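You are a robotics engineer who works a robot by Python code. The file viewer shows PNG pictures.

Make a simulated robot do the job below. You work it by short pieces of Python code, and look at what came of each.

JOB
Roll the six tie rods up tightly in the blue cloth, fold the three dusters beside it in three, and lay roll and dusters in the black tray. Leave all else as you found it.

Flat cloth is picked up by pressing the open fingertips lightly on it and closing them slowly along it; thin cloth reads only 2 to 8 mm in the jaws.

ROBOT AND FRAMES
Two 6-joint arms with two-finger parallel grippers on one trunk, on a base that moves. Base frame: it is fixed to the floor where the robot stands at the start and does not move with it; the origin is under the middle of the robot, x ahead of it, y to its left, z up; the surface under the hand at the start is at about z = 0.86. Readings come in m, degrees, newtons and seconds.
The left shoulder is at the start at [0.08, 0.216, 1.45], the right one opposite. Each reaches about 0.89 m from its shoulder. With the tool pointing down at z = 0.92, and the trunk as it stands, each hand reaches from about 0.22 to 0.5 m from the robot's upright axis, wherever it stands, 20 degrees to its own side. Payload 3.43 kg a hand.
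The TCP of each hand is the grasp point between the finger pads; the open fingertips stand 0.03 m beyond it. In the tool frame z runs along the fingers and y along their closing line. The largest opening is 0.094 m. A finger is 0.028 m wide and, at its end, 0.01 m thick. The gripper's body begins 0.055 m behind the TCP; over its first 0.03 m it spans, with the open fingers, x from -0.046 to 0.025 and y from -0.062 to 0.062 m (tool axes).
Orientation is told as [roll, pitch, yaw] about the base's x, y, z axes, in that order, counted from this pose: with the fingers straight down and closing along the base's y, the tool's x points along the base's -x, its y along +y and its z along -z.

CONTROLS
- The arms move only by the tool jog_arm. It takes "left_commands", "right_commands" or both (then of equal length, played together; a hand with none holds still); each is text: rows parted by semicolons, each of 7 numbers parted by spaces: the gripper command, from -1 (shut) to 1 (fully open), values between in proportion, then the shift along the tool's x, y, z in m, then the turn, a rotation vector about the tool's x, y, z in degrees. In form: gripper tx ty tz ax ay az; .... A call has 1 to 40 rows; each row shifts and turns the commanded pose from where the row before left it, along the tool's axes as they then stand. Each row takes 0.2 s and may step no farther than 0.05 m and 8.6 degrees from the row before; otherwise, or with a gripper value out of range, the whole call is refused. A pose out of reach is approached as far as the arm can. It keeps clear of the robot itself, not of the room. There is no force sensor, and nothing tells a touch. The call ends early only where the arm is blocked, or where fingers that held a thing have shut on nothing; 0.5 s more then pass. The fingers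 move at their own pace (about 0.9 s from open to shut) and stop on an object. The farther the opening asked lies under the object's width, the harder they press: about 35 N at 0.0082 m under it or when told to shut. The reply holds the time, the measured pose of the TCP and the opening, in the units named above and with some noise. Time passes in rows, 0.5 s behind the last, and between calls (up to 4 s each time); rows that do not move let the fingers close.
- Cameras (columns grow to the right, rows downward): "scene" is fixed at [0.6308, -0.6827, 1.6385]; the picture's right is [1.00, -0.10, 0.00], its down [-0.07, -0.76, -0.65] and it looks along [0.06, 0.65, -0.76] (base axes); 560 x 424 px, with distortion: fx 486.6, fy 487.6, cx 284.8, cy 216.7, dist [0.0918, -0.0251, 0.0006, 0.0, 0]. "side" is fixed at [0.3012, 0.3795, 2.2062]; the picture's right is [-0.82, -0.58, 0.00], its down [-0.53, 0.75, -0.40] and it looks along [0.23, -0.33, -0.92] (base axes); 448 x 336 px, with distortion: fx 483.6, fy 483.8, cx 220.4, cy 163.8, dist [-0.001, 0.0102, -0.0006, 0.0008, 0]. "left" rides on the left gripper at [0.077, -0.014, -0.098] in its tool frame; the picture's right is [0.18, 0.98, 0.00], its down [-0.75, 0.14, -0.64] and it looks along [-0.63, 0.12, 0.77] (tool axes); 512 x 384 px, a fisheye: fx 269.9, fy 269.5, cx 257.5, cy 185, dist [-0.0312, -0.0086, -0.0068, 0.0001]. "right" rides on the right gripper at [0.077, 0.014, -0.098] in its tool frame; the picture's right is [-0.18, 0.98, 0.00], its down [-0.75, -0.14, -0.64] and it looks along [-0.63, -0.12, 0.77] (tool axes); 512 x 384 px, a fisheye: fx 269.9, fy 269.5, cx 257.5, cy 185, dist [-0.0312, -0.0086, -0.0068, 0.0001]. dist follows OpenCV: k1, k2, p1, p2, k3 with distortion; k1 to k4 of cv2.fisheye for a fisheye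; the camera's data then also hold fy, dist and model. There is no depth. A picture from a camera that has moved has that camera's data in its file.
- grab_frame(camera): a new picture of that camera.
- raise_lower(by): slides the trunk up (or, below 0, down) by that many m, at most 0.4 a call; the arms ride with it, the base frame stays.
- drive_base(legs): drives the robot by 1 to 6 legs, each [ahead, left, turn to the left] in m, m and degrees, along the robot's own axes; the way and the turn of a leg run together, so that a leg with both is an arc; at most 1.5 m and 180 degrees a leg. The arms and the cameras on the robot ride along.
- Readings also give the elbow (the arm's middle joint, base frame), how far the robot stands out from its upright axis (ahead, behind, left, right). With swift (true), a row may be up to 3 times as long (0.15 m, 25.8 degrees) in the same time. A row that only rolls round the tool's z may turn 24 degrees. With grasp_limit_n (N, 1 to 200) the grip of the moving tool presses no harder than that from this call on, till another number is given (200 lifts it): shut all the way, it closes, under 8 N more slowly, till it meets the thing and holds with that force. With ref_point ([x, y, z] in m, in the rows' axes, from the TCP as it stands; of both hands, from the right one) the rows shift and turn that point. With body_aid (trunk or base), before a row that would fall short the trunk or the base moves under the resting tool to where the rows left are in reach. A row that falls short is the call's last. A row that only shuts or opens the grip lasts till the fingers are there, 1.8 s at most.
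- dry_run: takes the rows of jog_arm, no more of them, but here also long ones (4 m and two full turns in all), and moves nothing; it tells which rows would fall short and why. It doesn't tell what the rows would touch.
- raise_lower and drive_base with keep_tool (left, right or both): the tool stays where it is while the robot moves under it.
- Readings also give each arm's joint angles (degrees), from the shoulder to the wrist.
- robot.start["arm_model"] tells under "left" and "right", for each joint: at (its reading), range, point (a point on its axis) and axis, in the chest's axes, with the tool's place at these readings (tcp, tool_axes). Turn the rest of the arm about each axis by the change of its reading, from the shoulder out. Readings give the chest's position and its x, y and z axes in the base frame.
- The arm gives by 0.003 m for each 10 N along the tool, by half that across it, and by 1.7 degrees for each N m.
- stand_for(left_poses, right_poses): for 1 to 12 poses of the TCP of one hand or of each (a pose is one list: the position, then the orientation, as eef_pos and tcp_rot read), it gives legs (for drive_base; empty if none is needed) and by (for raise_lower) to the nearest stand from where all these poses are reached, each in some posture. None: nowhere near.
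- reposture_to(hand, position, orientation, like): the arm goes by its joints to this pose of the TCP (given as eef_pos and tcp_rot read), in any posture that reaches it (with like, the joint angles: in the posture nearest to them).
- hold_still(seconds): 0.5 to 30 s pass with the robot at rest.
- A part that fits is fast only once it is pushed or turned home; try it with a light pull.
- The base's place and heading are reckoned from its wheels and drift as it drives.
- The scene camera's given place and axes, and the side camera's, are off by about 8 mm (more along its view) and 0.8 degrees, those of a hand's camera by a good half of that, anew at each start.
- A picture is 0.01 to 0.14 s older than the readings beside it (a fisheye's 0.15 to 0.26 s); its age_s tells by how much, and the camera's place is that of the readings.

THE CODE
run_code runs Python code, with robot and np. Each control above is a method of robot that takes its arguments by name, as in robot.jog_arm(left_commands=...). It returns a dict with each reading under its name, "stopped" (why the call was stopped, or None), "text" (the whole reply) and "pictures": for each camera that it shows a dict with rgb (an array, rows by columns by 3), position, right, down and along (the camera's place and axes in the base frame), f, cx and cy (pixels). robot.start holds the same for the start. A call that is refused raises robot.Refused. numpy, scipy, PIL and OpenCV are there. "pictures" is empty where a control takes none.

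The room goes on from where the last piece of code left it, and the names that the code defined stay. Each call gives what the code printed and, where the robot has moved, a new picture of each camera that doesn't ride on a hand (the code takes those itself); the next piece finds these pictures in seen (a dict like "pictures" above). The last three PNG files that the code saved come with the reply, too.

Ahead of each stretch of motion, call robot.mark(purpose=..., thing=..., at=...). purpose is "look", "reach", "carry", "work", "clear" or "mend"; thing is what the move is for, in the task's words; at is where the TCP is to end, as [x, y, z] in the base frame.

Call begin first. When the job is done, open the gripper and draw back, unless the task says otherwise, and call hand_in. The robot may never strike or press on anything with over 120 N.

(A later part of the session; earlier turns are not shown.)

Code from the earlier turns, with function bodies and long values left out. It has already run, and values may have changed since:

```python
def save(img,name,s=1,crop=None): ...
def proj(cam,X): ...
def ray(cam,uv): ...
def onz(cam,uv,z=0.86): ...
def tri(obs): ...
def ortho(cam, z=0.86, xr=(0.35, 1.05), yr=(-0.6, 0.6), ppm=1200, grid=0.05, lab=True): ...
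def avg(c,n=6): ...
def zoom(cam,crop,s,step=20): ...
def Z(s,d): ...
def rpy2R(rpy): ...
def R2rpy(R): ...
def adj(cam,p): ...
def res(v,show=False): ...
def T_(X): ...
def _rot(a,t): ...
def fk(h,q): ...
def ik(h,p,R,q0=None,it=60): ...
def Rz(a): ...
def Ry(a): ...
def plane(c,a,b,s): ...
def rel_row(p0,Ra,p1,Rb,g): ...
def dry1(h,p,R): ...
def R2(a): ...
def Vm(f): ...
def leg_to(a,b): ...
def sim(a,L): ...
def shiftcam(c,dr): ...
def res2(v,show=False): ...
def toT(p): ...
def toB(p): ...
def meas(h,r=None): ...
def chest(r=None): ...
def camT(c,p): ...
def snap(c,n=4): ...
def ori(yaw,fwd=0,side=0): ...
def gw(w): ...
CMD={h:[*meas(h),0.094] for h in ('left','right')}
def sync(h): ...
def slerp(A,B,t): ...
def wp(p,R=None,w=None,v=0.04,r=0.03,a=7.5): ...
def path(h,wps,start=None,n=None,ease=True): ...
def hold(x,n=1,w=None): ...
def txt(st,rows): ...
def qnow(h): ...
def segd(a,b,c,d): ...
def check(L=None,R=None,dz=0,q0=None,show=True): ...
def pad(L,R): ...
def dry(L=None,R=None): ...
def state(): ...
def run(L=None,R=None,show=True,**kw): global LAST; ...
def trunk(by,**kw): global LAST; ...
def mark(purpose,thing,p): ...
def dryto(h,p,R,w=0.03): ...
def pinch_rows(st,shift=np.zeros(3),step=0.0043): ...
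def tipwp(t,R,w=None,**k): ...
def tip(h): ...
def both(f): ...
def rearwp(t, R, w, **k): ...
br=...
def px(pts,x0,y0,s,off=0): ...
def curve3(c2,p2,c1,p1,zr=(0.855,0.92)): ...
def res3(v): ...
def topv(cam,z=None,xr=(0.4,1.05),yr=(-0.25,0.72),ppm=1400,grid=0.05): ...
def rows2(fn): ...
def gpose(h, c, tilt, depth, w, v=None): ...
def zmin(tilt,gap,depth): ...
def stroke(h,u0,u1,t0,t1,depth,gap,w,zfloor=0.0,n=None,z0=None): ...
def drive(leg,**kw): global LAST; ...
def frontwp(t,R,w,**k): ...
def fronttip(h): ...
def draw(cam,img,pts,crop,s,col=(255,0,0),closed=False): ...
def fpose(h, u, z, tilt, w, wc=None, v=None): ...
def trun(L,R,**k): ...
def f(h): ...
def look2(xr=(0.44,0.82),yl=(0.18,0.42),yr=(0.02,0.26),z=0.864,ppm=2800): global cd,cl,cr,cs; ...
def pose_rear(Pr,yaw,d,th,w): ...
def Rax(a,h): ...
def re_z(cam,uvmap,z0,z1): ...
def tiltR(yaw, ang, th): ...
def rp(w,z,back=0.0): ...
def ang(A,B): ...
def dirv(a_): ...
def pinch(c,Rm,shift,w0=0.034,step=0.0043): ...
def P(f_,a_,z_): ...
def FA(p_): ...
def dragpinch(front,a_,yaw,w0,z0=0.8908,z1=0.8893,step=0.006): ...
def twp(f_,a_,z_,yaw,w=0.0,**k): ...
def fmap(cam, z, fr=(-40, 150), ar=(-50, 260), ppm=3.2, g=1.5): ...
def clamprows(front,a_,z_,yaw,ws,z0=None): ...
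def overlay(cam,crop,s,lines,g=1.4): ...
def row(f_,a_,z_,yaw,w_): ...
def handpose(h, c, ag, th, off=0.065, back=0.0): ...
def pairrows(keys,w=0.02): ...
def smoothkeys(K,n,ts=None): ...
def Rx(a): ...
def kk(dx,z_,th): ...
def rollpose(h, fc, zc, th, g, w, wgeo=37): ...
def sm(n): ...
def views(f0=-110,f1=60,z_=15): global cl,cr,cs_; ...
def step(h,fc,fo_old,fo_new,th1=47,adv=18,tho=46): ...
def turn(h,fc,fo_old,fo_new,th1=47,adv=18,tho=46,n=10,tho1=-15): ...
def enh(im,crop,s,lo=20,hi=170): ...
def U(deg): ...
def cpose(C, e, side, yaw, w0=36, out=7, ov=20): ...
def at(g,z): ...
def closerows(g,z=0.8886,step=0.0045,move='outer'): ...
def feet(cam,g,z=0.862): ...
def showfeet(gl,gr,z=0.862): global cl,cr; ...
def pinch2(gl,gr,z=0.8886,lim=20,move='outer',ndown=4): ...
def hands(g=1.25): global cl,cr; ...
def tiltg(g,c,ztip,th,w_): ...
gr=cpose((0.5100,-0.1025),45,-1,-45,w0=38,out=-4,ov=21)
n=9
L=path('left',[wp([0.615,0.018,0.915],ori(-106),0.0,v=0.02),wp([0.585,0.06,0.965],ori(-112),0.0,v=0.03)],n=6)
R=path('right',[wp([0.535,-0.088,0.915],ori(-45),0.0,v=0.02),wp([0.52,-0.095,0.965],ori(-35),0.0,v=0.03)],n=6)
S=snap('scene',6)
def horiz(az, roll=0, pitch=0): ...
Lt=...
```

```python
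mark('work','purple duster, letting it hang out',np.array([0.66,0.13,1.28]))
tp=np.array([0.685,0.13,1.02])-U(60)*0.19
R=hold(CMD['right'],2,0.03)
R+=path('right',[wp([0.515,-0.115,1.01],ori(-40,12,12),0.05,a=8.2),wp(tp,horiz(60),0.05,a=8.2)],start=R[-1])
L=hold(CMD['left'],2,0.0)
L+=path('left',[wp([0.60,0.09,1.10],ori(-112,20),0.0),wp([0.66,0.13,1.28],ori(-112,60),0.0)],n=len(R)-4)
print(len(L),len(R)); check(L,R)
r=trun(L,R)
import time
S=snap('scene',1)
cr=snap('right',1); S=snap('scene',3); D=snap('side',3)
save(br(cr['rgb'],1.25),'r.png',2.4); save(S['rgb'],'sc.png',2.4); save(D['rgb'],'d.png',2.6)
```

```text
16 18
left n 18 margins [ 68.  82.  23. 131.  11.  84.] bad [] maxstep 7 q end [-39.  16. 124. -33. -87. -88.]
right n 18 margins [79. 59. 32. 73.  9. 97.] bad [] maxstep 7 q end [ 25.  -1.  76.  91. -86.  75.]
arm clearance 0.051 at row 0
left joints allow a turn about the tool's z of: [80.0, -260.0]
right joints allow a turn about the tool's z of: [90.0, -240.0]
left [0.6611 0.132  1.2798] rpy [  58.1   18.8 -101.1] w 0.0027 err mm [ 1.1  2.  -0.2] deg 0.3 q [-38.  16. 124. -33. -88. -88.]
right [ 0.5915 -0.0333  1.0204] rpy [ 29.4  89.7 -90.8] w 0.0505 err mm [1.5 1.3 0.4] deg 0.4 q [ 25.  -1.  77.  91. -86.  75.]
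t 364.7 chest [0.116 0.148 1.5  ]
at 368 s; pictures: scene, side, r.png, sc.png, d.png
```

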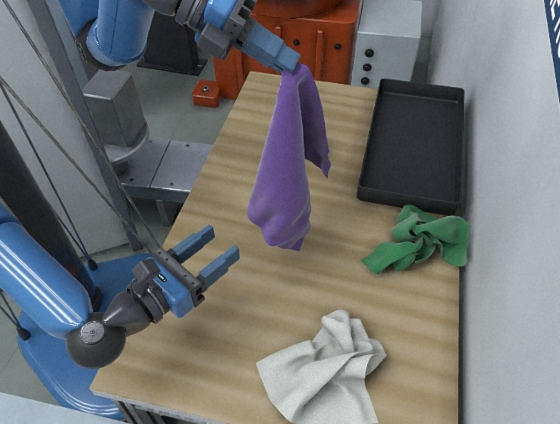

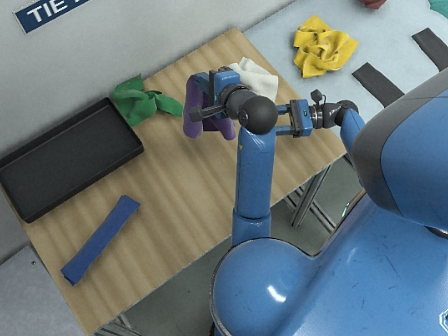

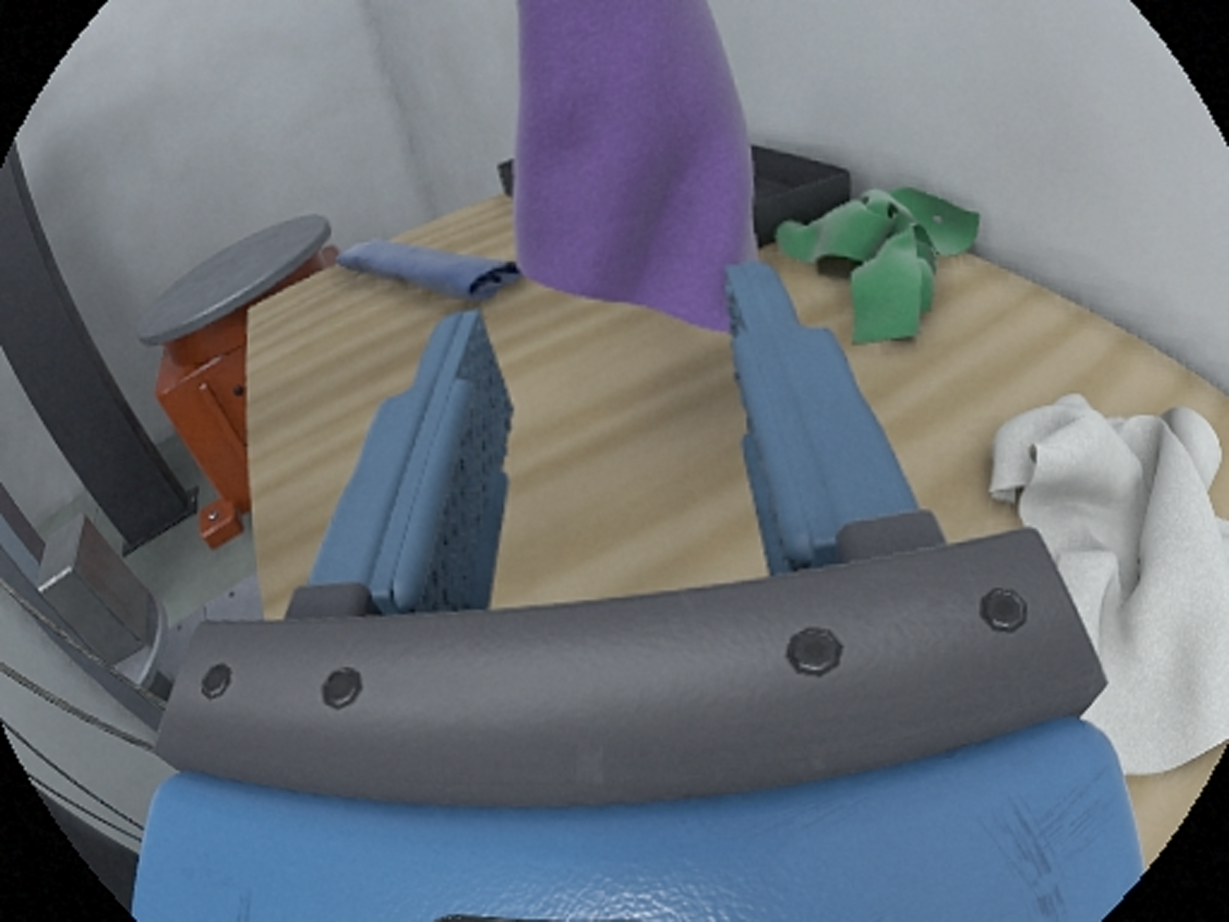

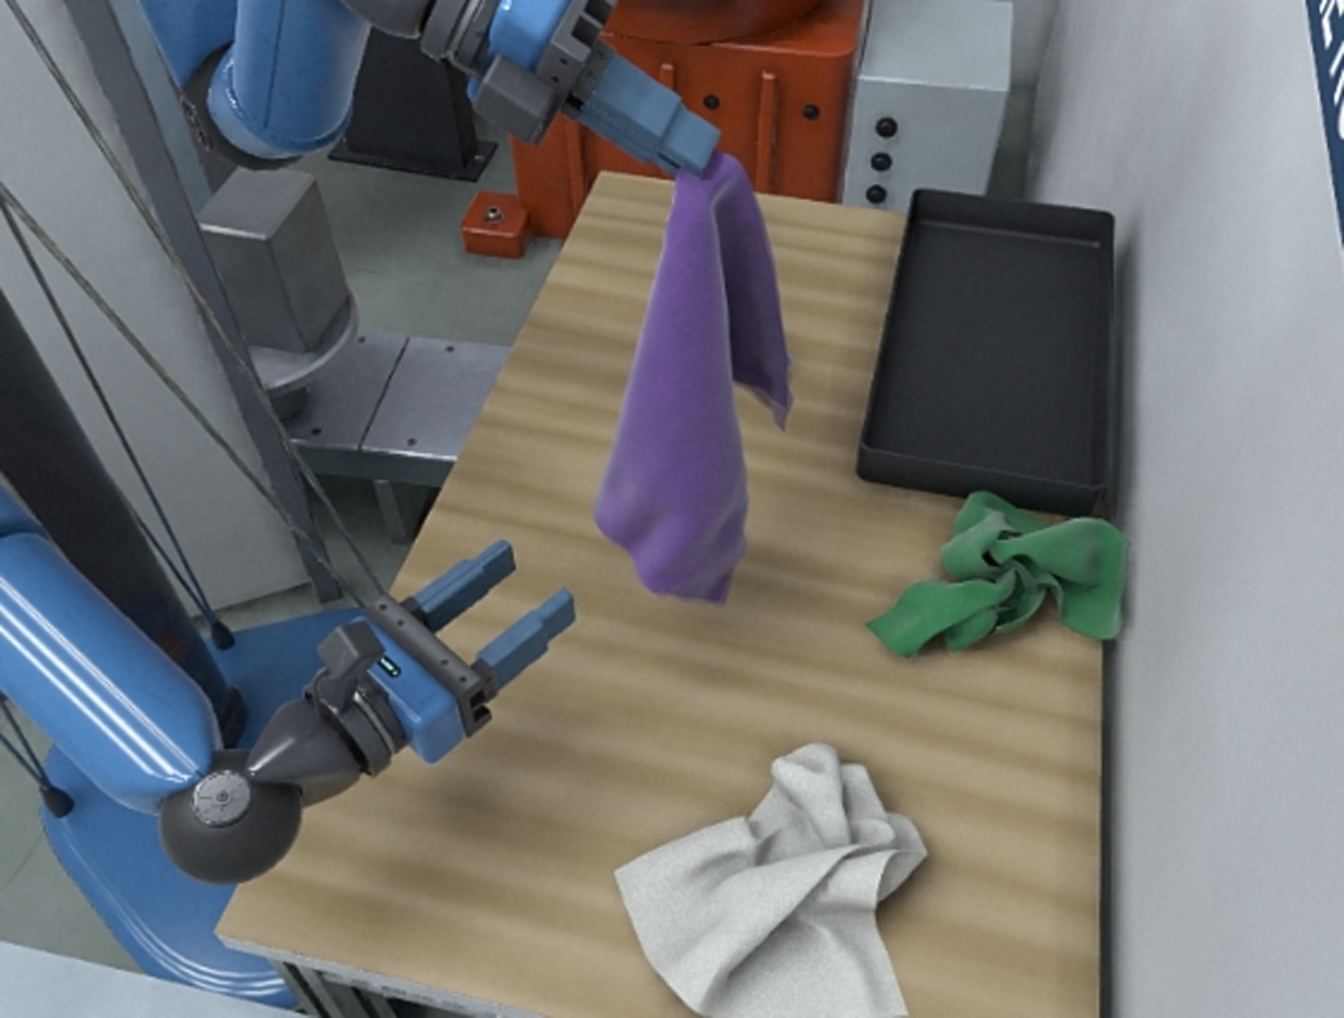

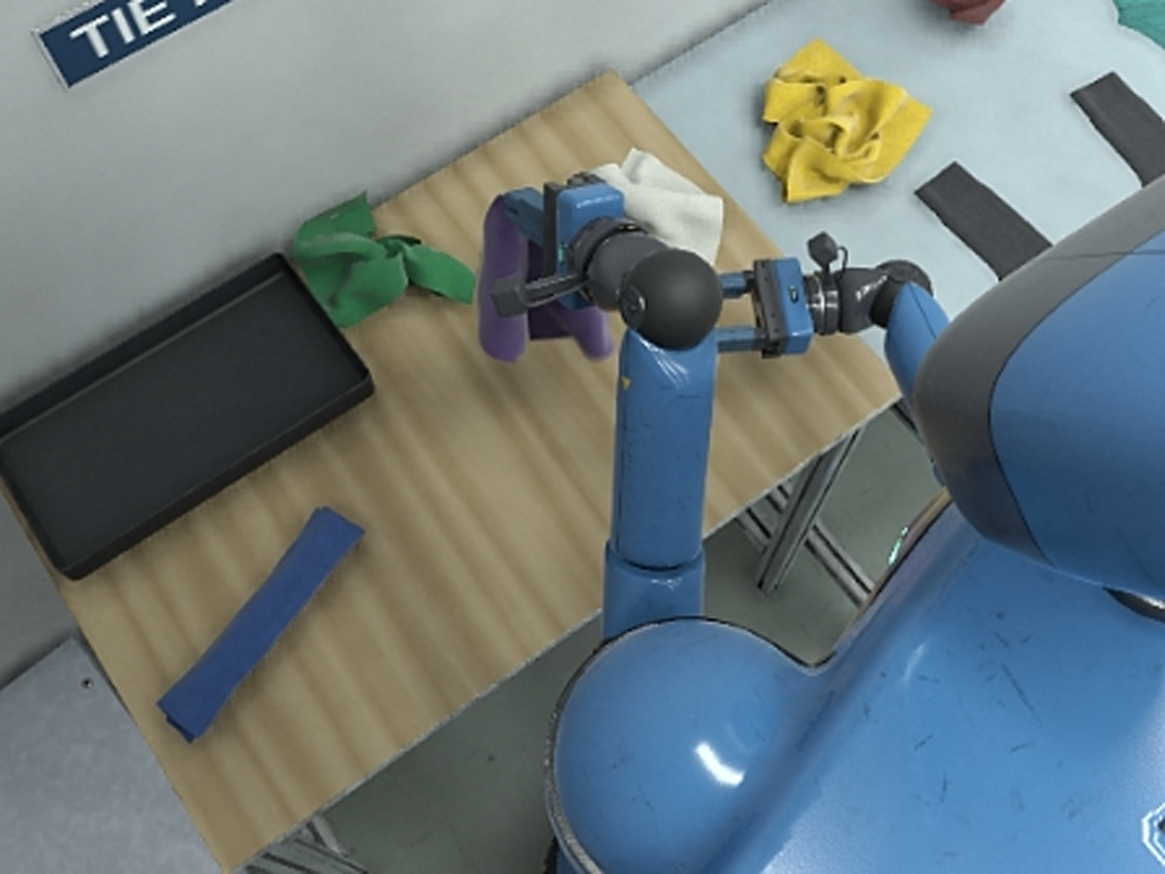

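```python
cl=snap('left',4); cr=snap('right',4); S=snap('scene',10); D=snap('side',10)
save(br(cl['rgb'],1.3),'l.png',2.4)
Se=dict(S); Se['rgb']=br(S['rgb'],1.35)
save(zoom(Se,(235,55,345,260),6),'sc.png')
De=dict(D); De['rgb']=br(D['rgb'],1.5)
save(zoom(De,(175,60,250,150),12),'d.png')
print(tip('left'))
for v_ in (0.10,0.13,0.16,0.2):
    out=[]
    for uv in ((328,177),(300,251),(248,214)):
        o,d=S['position'],None
        rr=ray(S,uv); rr=rr[1] if isinstance(rr,tuple) else rr
        t=(v_-S['position'][1])/rr[1]; out.append(np.round(S['position']+t*rr,3))
    print(v_,out)
```

```text
[0.6871 0.1321 1.2648]
0.1 [array([0.756, 0.1  , 1.098]), array([0.715, 0.1  , 0.885]), array([0.615, 0.1  , 0.968])]
0.13 [array([0.752, 0.13 , 1.068]), array([0.709, 0.13 , 0.843]), array([0.604, 0.13 , 0.931])]
0.16 [array([0.749, 0.16 , 1.037]), array([0.703, 0.16 , 0.801]), array([0.593, 0.16 , 0.893])]
0.2 [array([0.744, 0.2  , 0.997]), array([0.696, 0.2  , 0.745]), array([0.578, 0.2  , 0.843])]
at 368 s; pictures: l.png, sc.png, d.png
```

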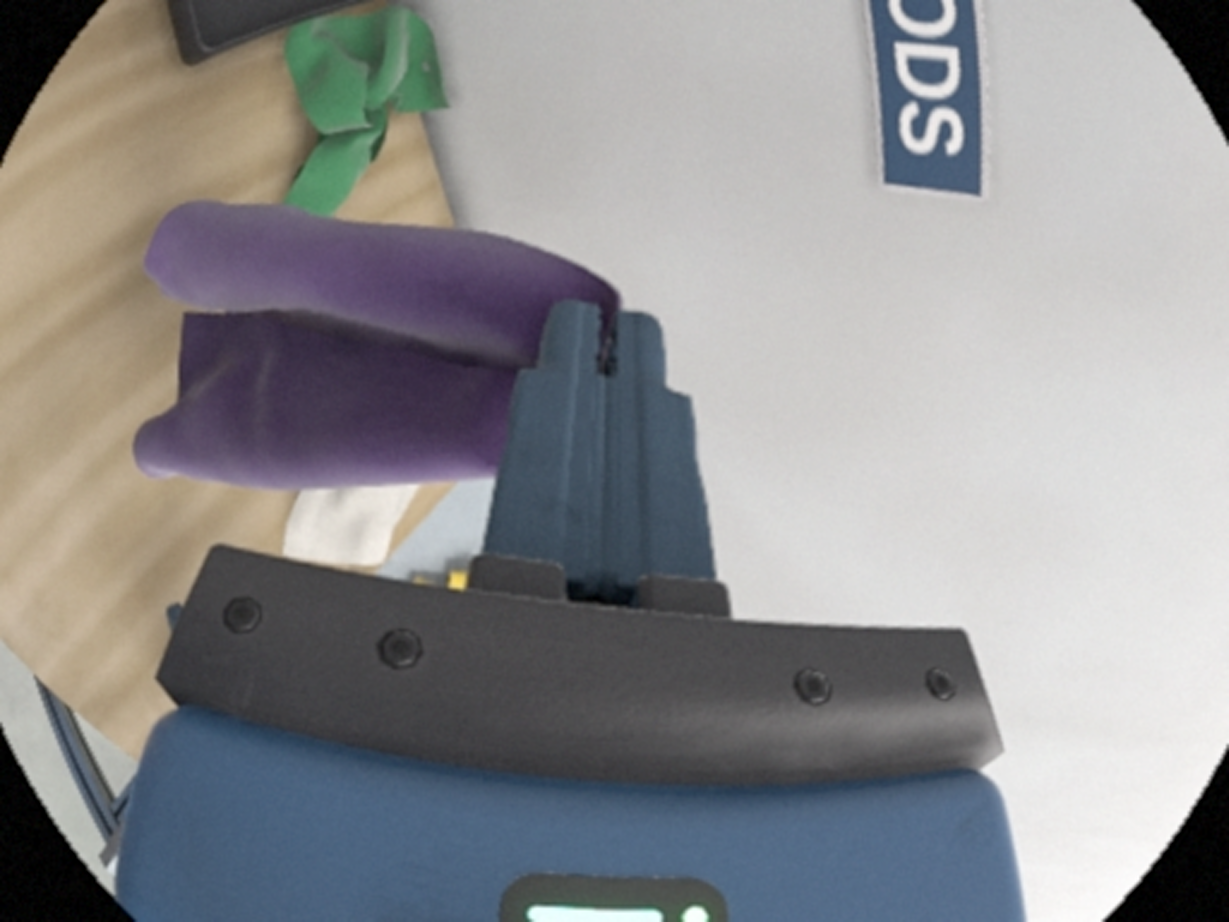

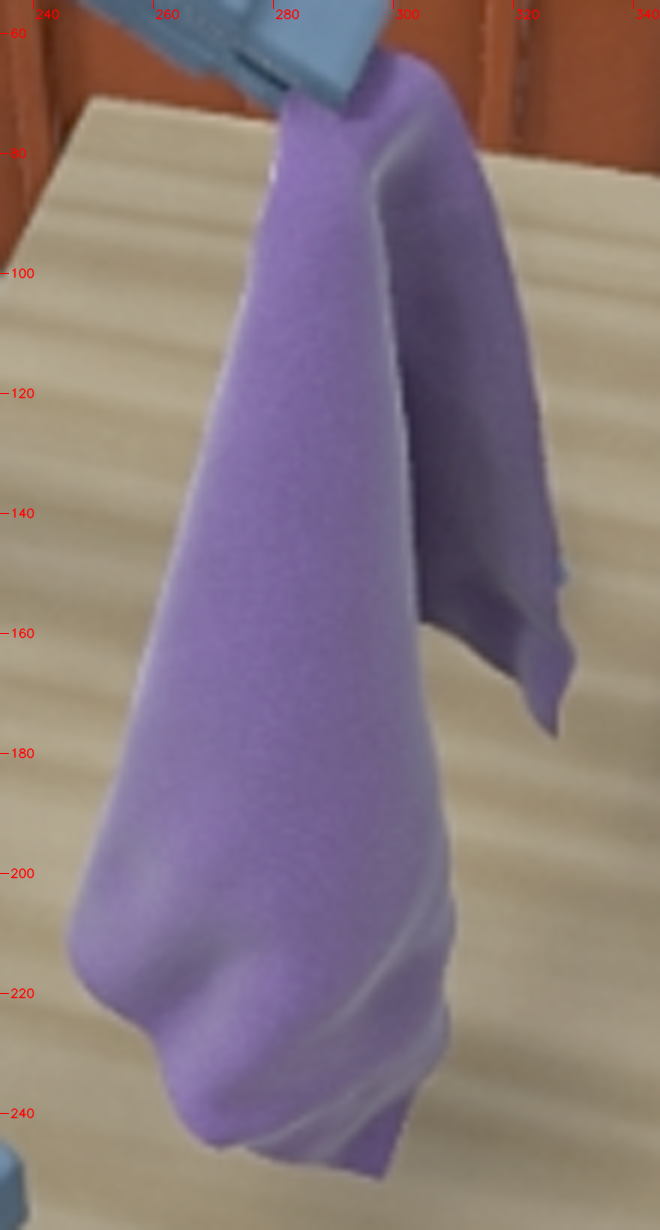

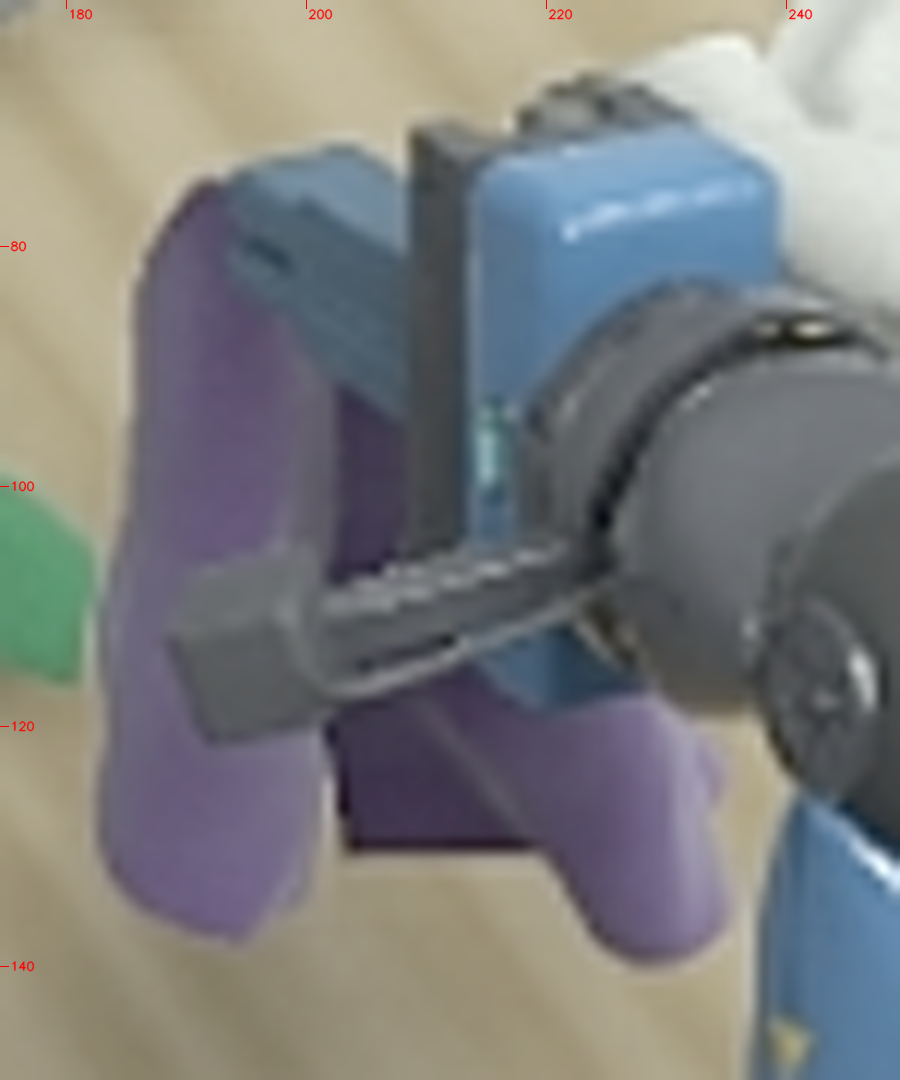

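```python
T0=tip('left')
def rep(name,obs):
    x=tri(obs); x=x[0] if isinstance(x,tuple) else x
    print(name,np.round(x,3),'dist',round(np.linalg.norm(x-T0),3),[np.round(np.ravel(proj(c_,x))-uv,1) for c_,uv in obs]); return x
b=rep('bottom',[(S,(298.3,250.6)),(D,(203.3,130.3)),(cl,(76.5,130.5))])
l2=rep('lobe2',[(S,(247,215)),(D,(229,139)),(cl,(56,186))])
rr=ray(S,(327,177.3)); rr=rr[1] if isinstance(rr,tuple) else rr
for v_ in (0.13,0.15,0.17,0.19,0.21):
    x=S['position']+(v_-S['position'][1])/rr[1]*rr
    print(np.round(x,3),round(np.linalg.norm(x-T0),3),'side',np.round(np.ravel(proj(D,x)),1),'left',np.round(np.ravel(proj(cl,x))*2.4),'right',np.round(np.ravel(proj(cr,x))*2.4))
save(enh(cl['rgb'],(40,70,280,220),5,20,200),'l.png')
save(enh(cr['rgb'],(190,0,350,160),6,30,190),'r.png')
```

```text
bottom [0.72  0.103 0.893] dist 0.375 [array([ 4.7, -2.5]), array([3.7, 3.7]), array([ 3.8, -0.9])]
lobe2 [0.623 0.086 0.988] dist 0.288 [array([ 2.4, -1.4]), array([2.1, 1.5]), array([ 1.6, -1.1])]
[0.751 0.13  1.067] 0.208 side [190.6 102. ] left [334. 244.] right [716.  33.]
[0.748 0.15  1.046] 0.228 side [185.5 110.2] left [296. 215.] right [693.  72.]
[0.746 0.17  1.026] 0.249 side [180.5 118.2] left [262. 188.] right [673. 107.]
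[0.743 0.19  1.006] 0.271 side [175.6 126. ] left [231. 163.] right [654. 139.]
[0.741 0.21  0.985] 0.295 side [170.8 133.7] left [203. 141.] right [638. 168.]
at 368 s; pictures: l.png, r.png
```

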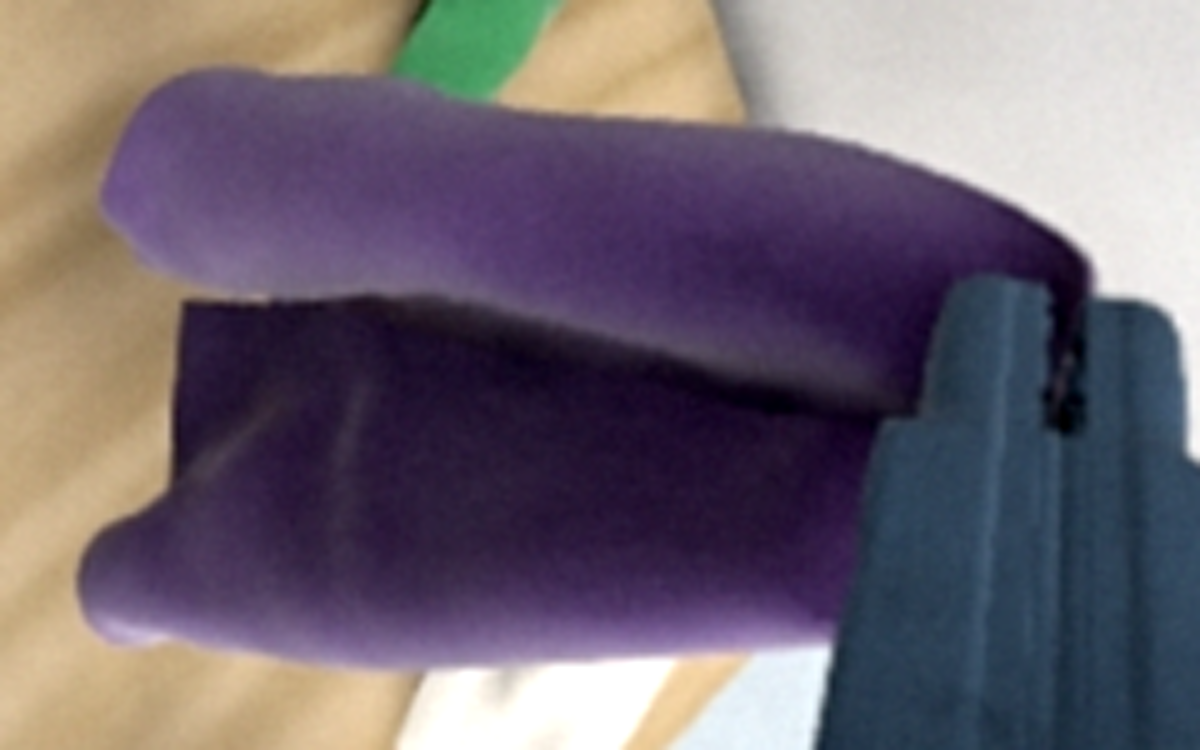

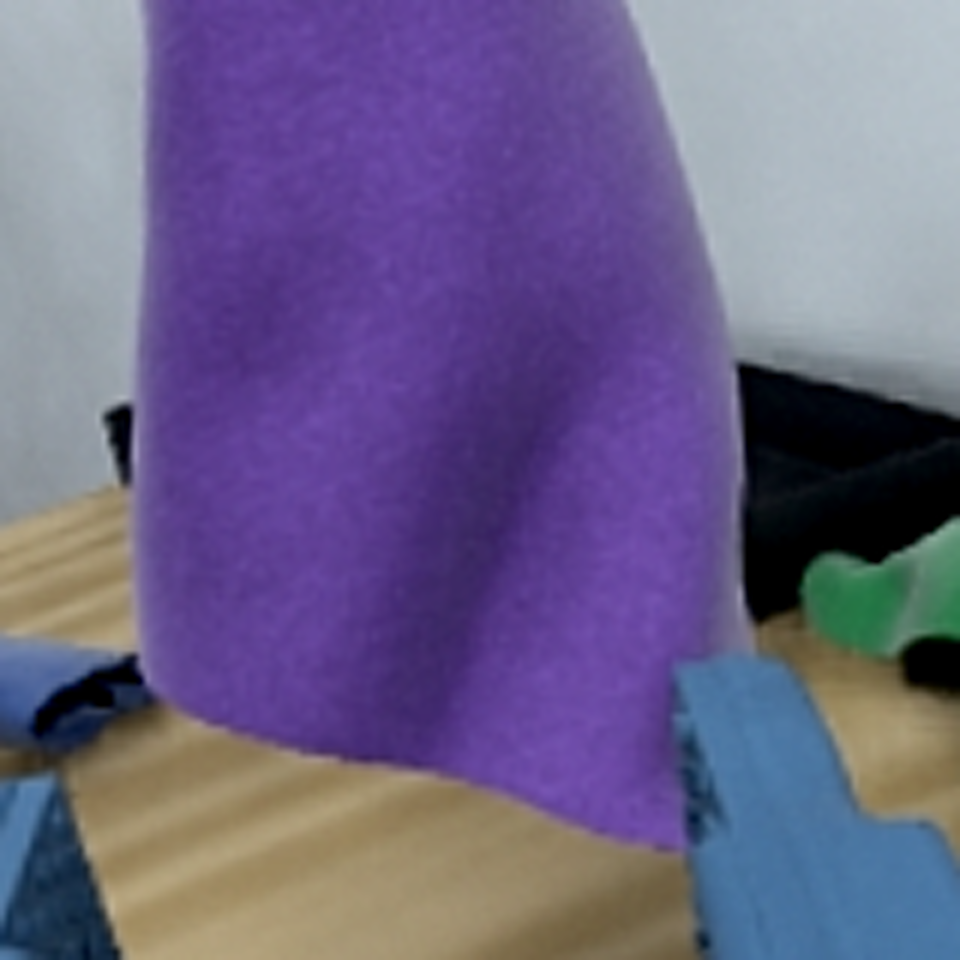

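```python
RL0=CMD['left'][1].copy(); TL0=CMD['left'][0]+0.03*RL0[:,2]
for psi in (-70,-85,-100):
    for tp in ((0.62,0.12,1.265),(0.58,0.10,1.265)):
        Rn=Rz(psi)@RL0; tp=np.array(tp)
        Lt=[]
        for s in sm(14):
            Rm=Rz(psi*s)@RL0; Lt.append([TL0+(tp-TL0)*s-0.03*Rm[:,2],Rm,0.0])
        print(psi,tp); check(Lt,None)
```

```text
-70 [0.62  0.12  1.265]
left n 14 margins [ 69.  75.  13. 114.  18.  26.] bad [] maxstep 8 q end [  -8.   15.  126.   50.  -97. -146.]
right n 14 margins [82. 65. 71. 73. 29. 97.] bad [] maxstep 0 q end [ 25.  -1.  76.  91. -86.  75.]
arm clearance 0.250 at row 13
-70 [0.58  0.1   1.265]
left n 14 margins [ 69.  73.  10. 117.  18.  30.] bad [] maxstep 8 q end [ -12.   10.  133.   47.  -97. -142.]
right n 14 margins [82. 65. 71. 73. 29. 97.] bad [] maxstep 0 q end [ 25.  -1.  76.  91. -86.  75.]
arm clearance 0.241 at row 13
-85 [0.62  0.12  1.265]
left n 14 margins [ 70.  76.  14. 102.  10.  16.] bad [] maxstep 10 q end [  -5.   21.  116.   62. -105. -156.]
right n 14 margins [82. 65. 71. 73. 29. 97.] bad [] maxstep 0 q end [ 25.  -1.  76.  91. -86.  75.]
arm clearance 0.250 at row 13
-85 [0.58  0.1   1.265]
left n 14 margins [ 69.  74.  11. 104.  11.  20.] bad [] maxstep 9 q end [  -9.   16.  124.   60. -104. -152.]
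right n 14 margins [82. 65. 71. 73. 29. 97.] bad [] maxstep 0 q end [ 25.  -1.  76.  91. -86.  75.]
arm clearance 0.241 at row 13
-100 [0.62  0.12  1.265]
left n 14 margins [70. 76. 14. 94.  2.  7.] bad [] maxstep 11 q end [  -5.   28.  105.   70. -113. -165.]
right n 14 margins [82. 65. 71. 73. 29. 97.] bad [] maxstep 0 q end [ 25.  -1.  76.  91. -86.  75.]
arm clearance 0.250 at row 13
-100 [0.58  0.1   1.265]
left n 14 margins [70. 75. 12. 95.  3. 11.] bad [] maxstep 11 q end [  -8.   23.  113.   69. -112. -161.]
right n 14 margins [82. 65. 71. 73. 29. 97.] bad [] maxstep 0 q end [ 25.  -1.  76.  91. -86.  75.]
arm clearance 0.240 at row 13
at 368 s; pictures: none, as the robot has not moved
```

```python
mark('reach','purple duster corner',np.array([0.645,0.06,1.06]))
psi=-85; tp=np.array([0.625,0.135,1.265]); L=[]
for s in sm(13):
    Rm=Rz(psi*s)@RL0; L.append([TL0+(tp-TL0)*s-0.03*Rm[:,2],Rm,0.0])
CA=tp+Rz(psi)@np.array([0.061,0.018,-0.22]); print(CA)
R=path('right',[wp(CA+[0,0,0.015]-U(68)*0.125,horiz(68),0.045)],n=13)
check(L,R)
r=run(L,R)
for _ in range(3): robot.grab_frame(camera='side')
```

```text
[0.6482 0.0758 1.045 ]
left n 13 margins [ 70.  76.  13. 101.   9.  15.] bad [] maxstep 11 q end [  -3.   21.  116.   63. -106. -157.]
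right n 13 margins [81. 65. 68. 73. 21. 90.] bad [] maxstep 1 q end [ 25.   4.  79.  89. -94.  82.]
arm clearance 0.228 at row 12
left joints allow a turn about the tool's z of: [10.0, -320.0]
right joints allow a turn about the tool's z of: [90.0, -250.0]
left [0.6237 0.1632 1.2803] rpy [ 58.3  19.  173.7] w 0.0027 err mm [1.  2.3 0.3] deg 0.2 q [  -3.   21.  116.   63. -106. -157.]
right [ 0.6026 -0.0386  1.06  ] rpy [  -2.6   89.6 -114.8] w 0.0445 err mm [1.2 1.5 0. ] deg 0.5 q [ 25.   3.  79.  89. -94.  82.]
t 370.7 chest [0.116 0.148 1.5  ]
at 372 s; pictures: scene, side
```

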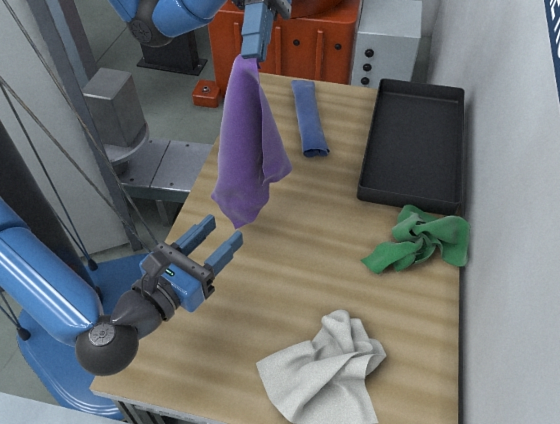

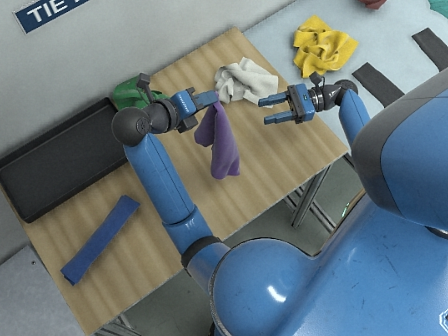

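```python
cl=snap('left',3); cr=snap('right',3); S=snap('scene',6); D=snap('side',6)
save(np.hstack([br(cl['rgb'],1.3),br(cr['rgb'],1.3)]),'hands.png',1.9)
Se=dict(S); Se['rgb']=br(S['rgb'],1.35)
save(zoom(Se,(190,50,340,270),5),'sc.png')
De=dict(D); De['rgb']=br(D['rgb'],1.5)
save(zoom(De,(180,60,290,170),9),'d.png')
```

```text
at 372 s; pictures: hands.png, sc.png, d.png
```

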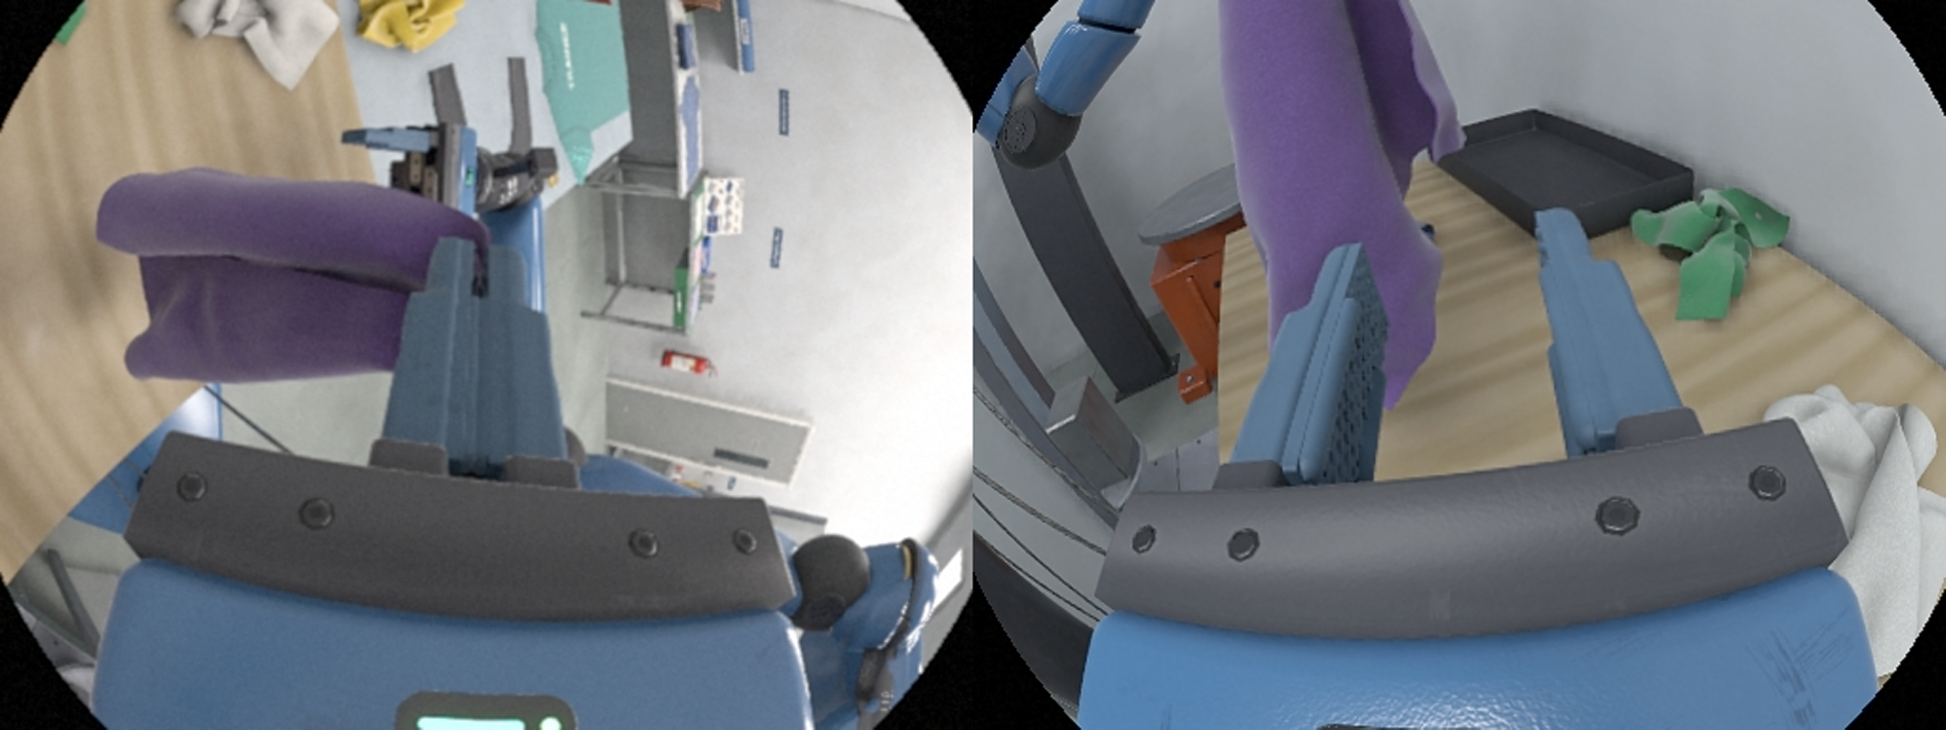

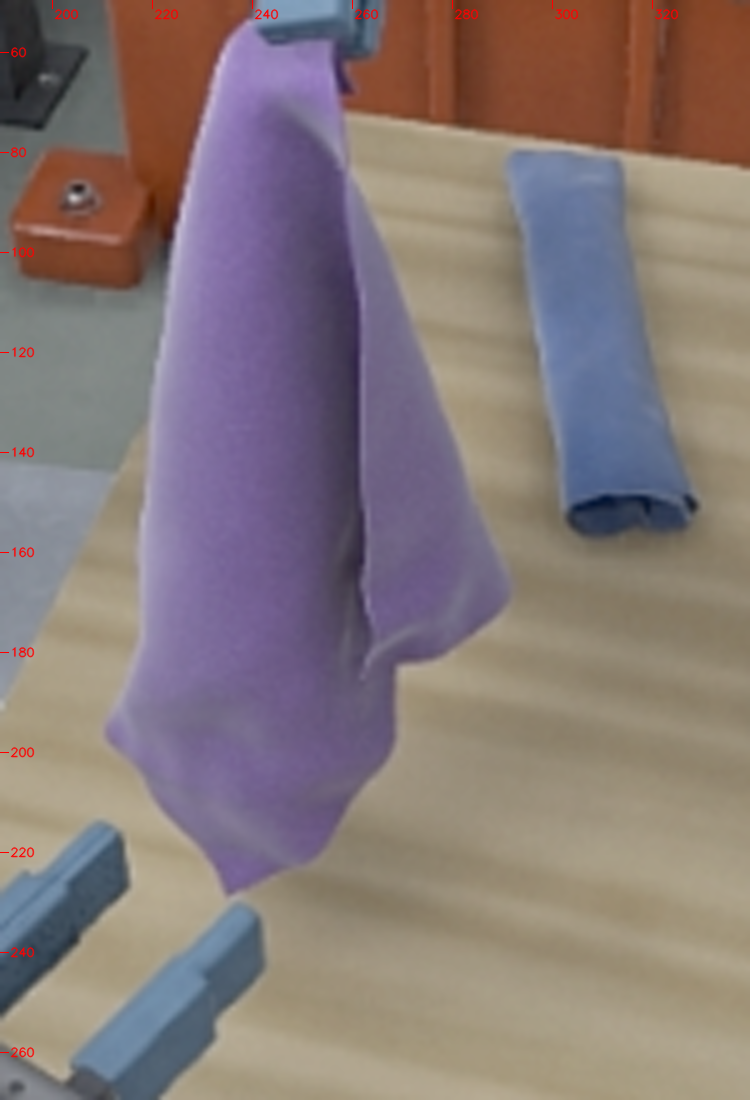

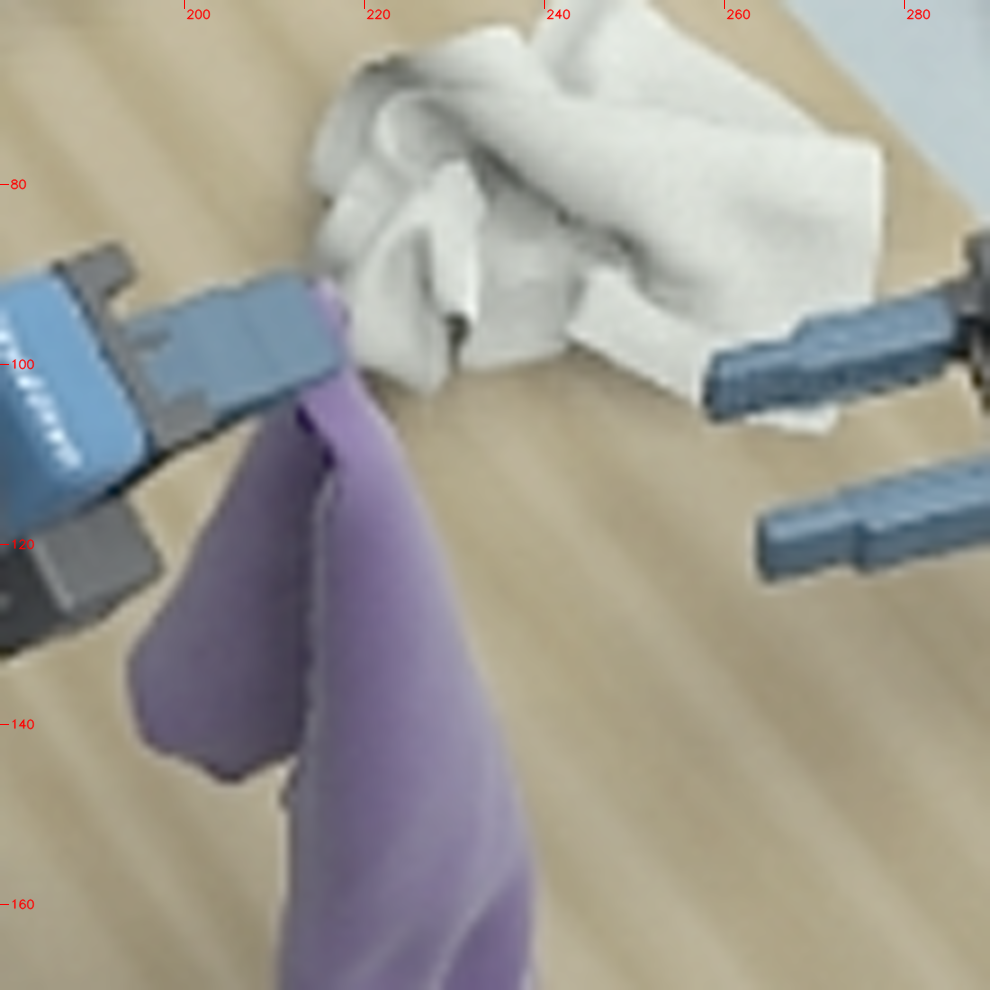

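```python
cr=snap('right',8)
Ce=dict(cr); Ce['rgb']=br(cr['rgb'],1.5)
save(zoom(Ce,(170,0,300,130),8,10),'r.png')
save(zoom(Se,(245,140,300,200),16,5),'sc.png')
T0=tip('left'); print(T0)
rep('bottom',[(S,(236,228)),(cr,((1392-973)/1.9,410/1.9))])
rep('corner',[(S,(262.5,185)),(cr,(244.7,85.5))])
rep('lefttip',[(S,(250,56)),(D,(216,97))])
print(np.ravel(proj(S,T0)),np.ravel(proj(D,T0)))
for s_ in (-1,1):
    p_,Rm=meas('right'); q=p_+0.03*Rm[:,2]+s_*0.0275*Rm[:,1]; print(np.ravel(proj(S,q)),np.ravel(proj(D,q)))
```

```text
[0.626  0.1372 1.2654]
bottom [0.585 0.106 0.912] dist 0.357 [array([-0., -0.]), array([0.1, 0.1])]
corner [0.646 0.099 1.054] dist 0.216 [array([0.1, 0.1]), array([-0.3, -0.1])]
lefttip [0.625 0.136 1.269] dist 0.004 [array([-1.4,  0.6]), array([-0.8, -0.4])]
[249.8757  58.7692] [214.374   97.4586]
[210.1202 220.8434] [265.3203 121.1592]
[237.2025 237.0727] [259.8064 103.7605]
at 372 s; pictures: r.png, sc.png
```

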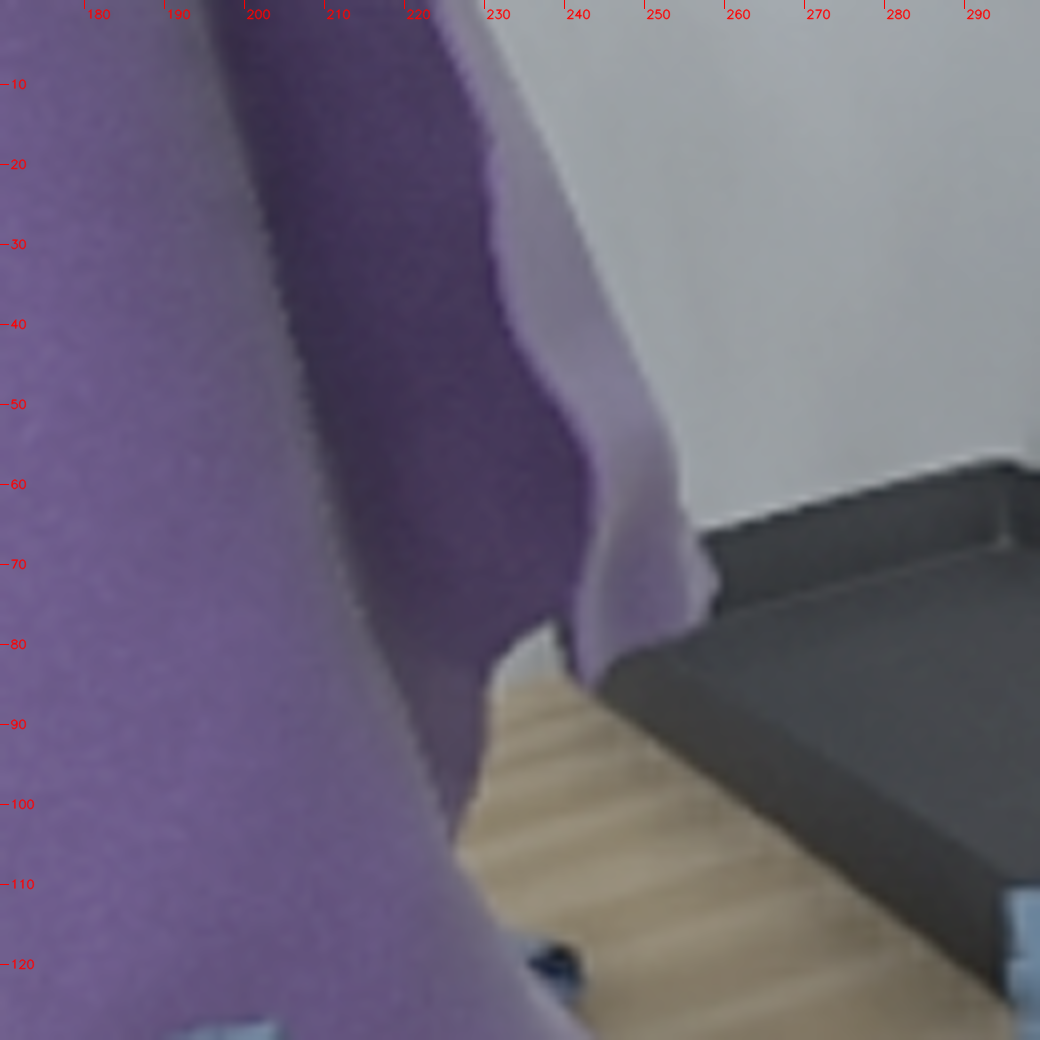

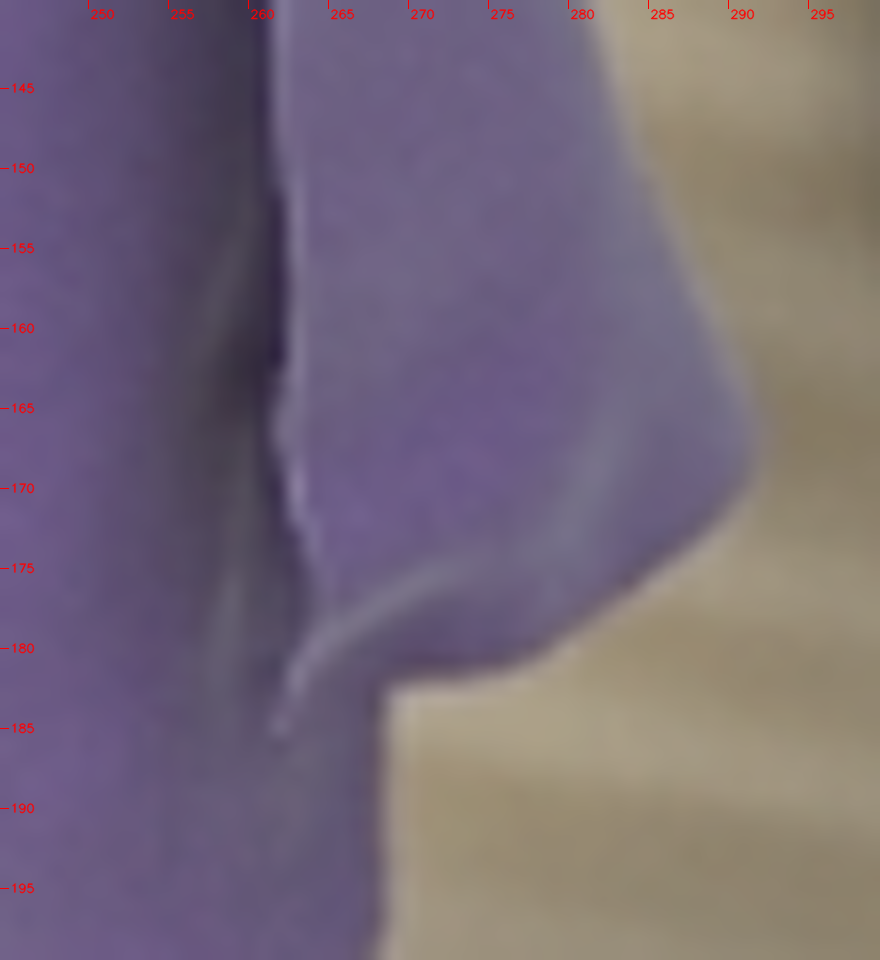

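```python
cr0=cr
CA=rep('corner',[(S,(259.0,185.3)),(cr,(243.3,85.8))])
AZ=60
tt=CA+[0,0,0.012]-U(AZ)*0.035
R=path('right',[wp(tt-0.03*U(AZ),horiz(AZ),0.034,v=0.025)])
r=run(None,R)
cr=snap('right',6); Ce=dict(cr); Ce['rgb']=br(cr['rgb'],1.5)
save(zoom(Ce,(170,20,350,190),6,10),'r.png')
S=snap('scene',6); Se=dict(S); Se['rgb']=br(S['rgb'],1.35)
save(zoom(Se,(215,140,300,220),11,5),'sc.png')
```

```text
corner [0.643 0.093 1.057] dist 0.214 [array([0.5, 0.6]), array([-1.4, -0.6])]
right joints allow a turn about the tool's z of: [80.0, -250.0]
left [0.624  0.1633 1.2798] rpy [ 58.4  19.  173.8] w 0.0027 err mm [ 1.3  2.4 -0.2] deg 0.3 q [  -3.   21.  116.   63. -106. -157.]
right [0.611  0.0392 1.0685] rpy [-63.2  89.9 176.8] w 0.0334 err mm [ 0.9  2.1 -0.2] deg 0.1 q [ 12.  -4.  89.  92. -73.  84.]
t 372.9 chest [0.116 0.149 1.5  ]
at 373 s; pictures: scene, side, r.png, sc.png
```

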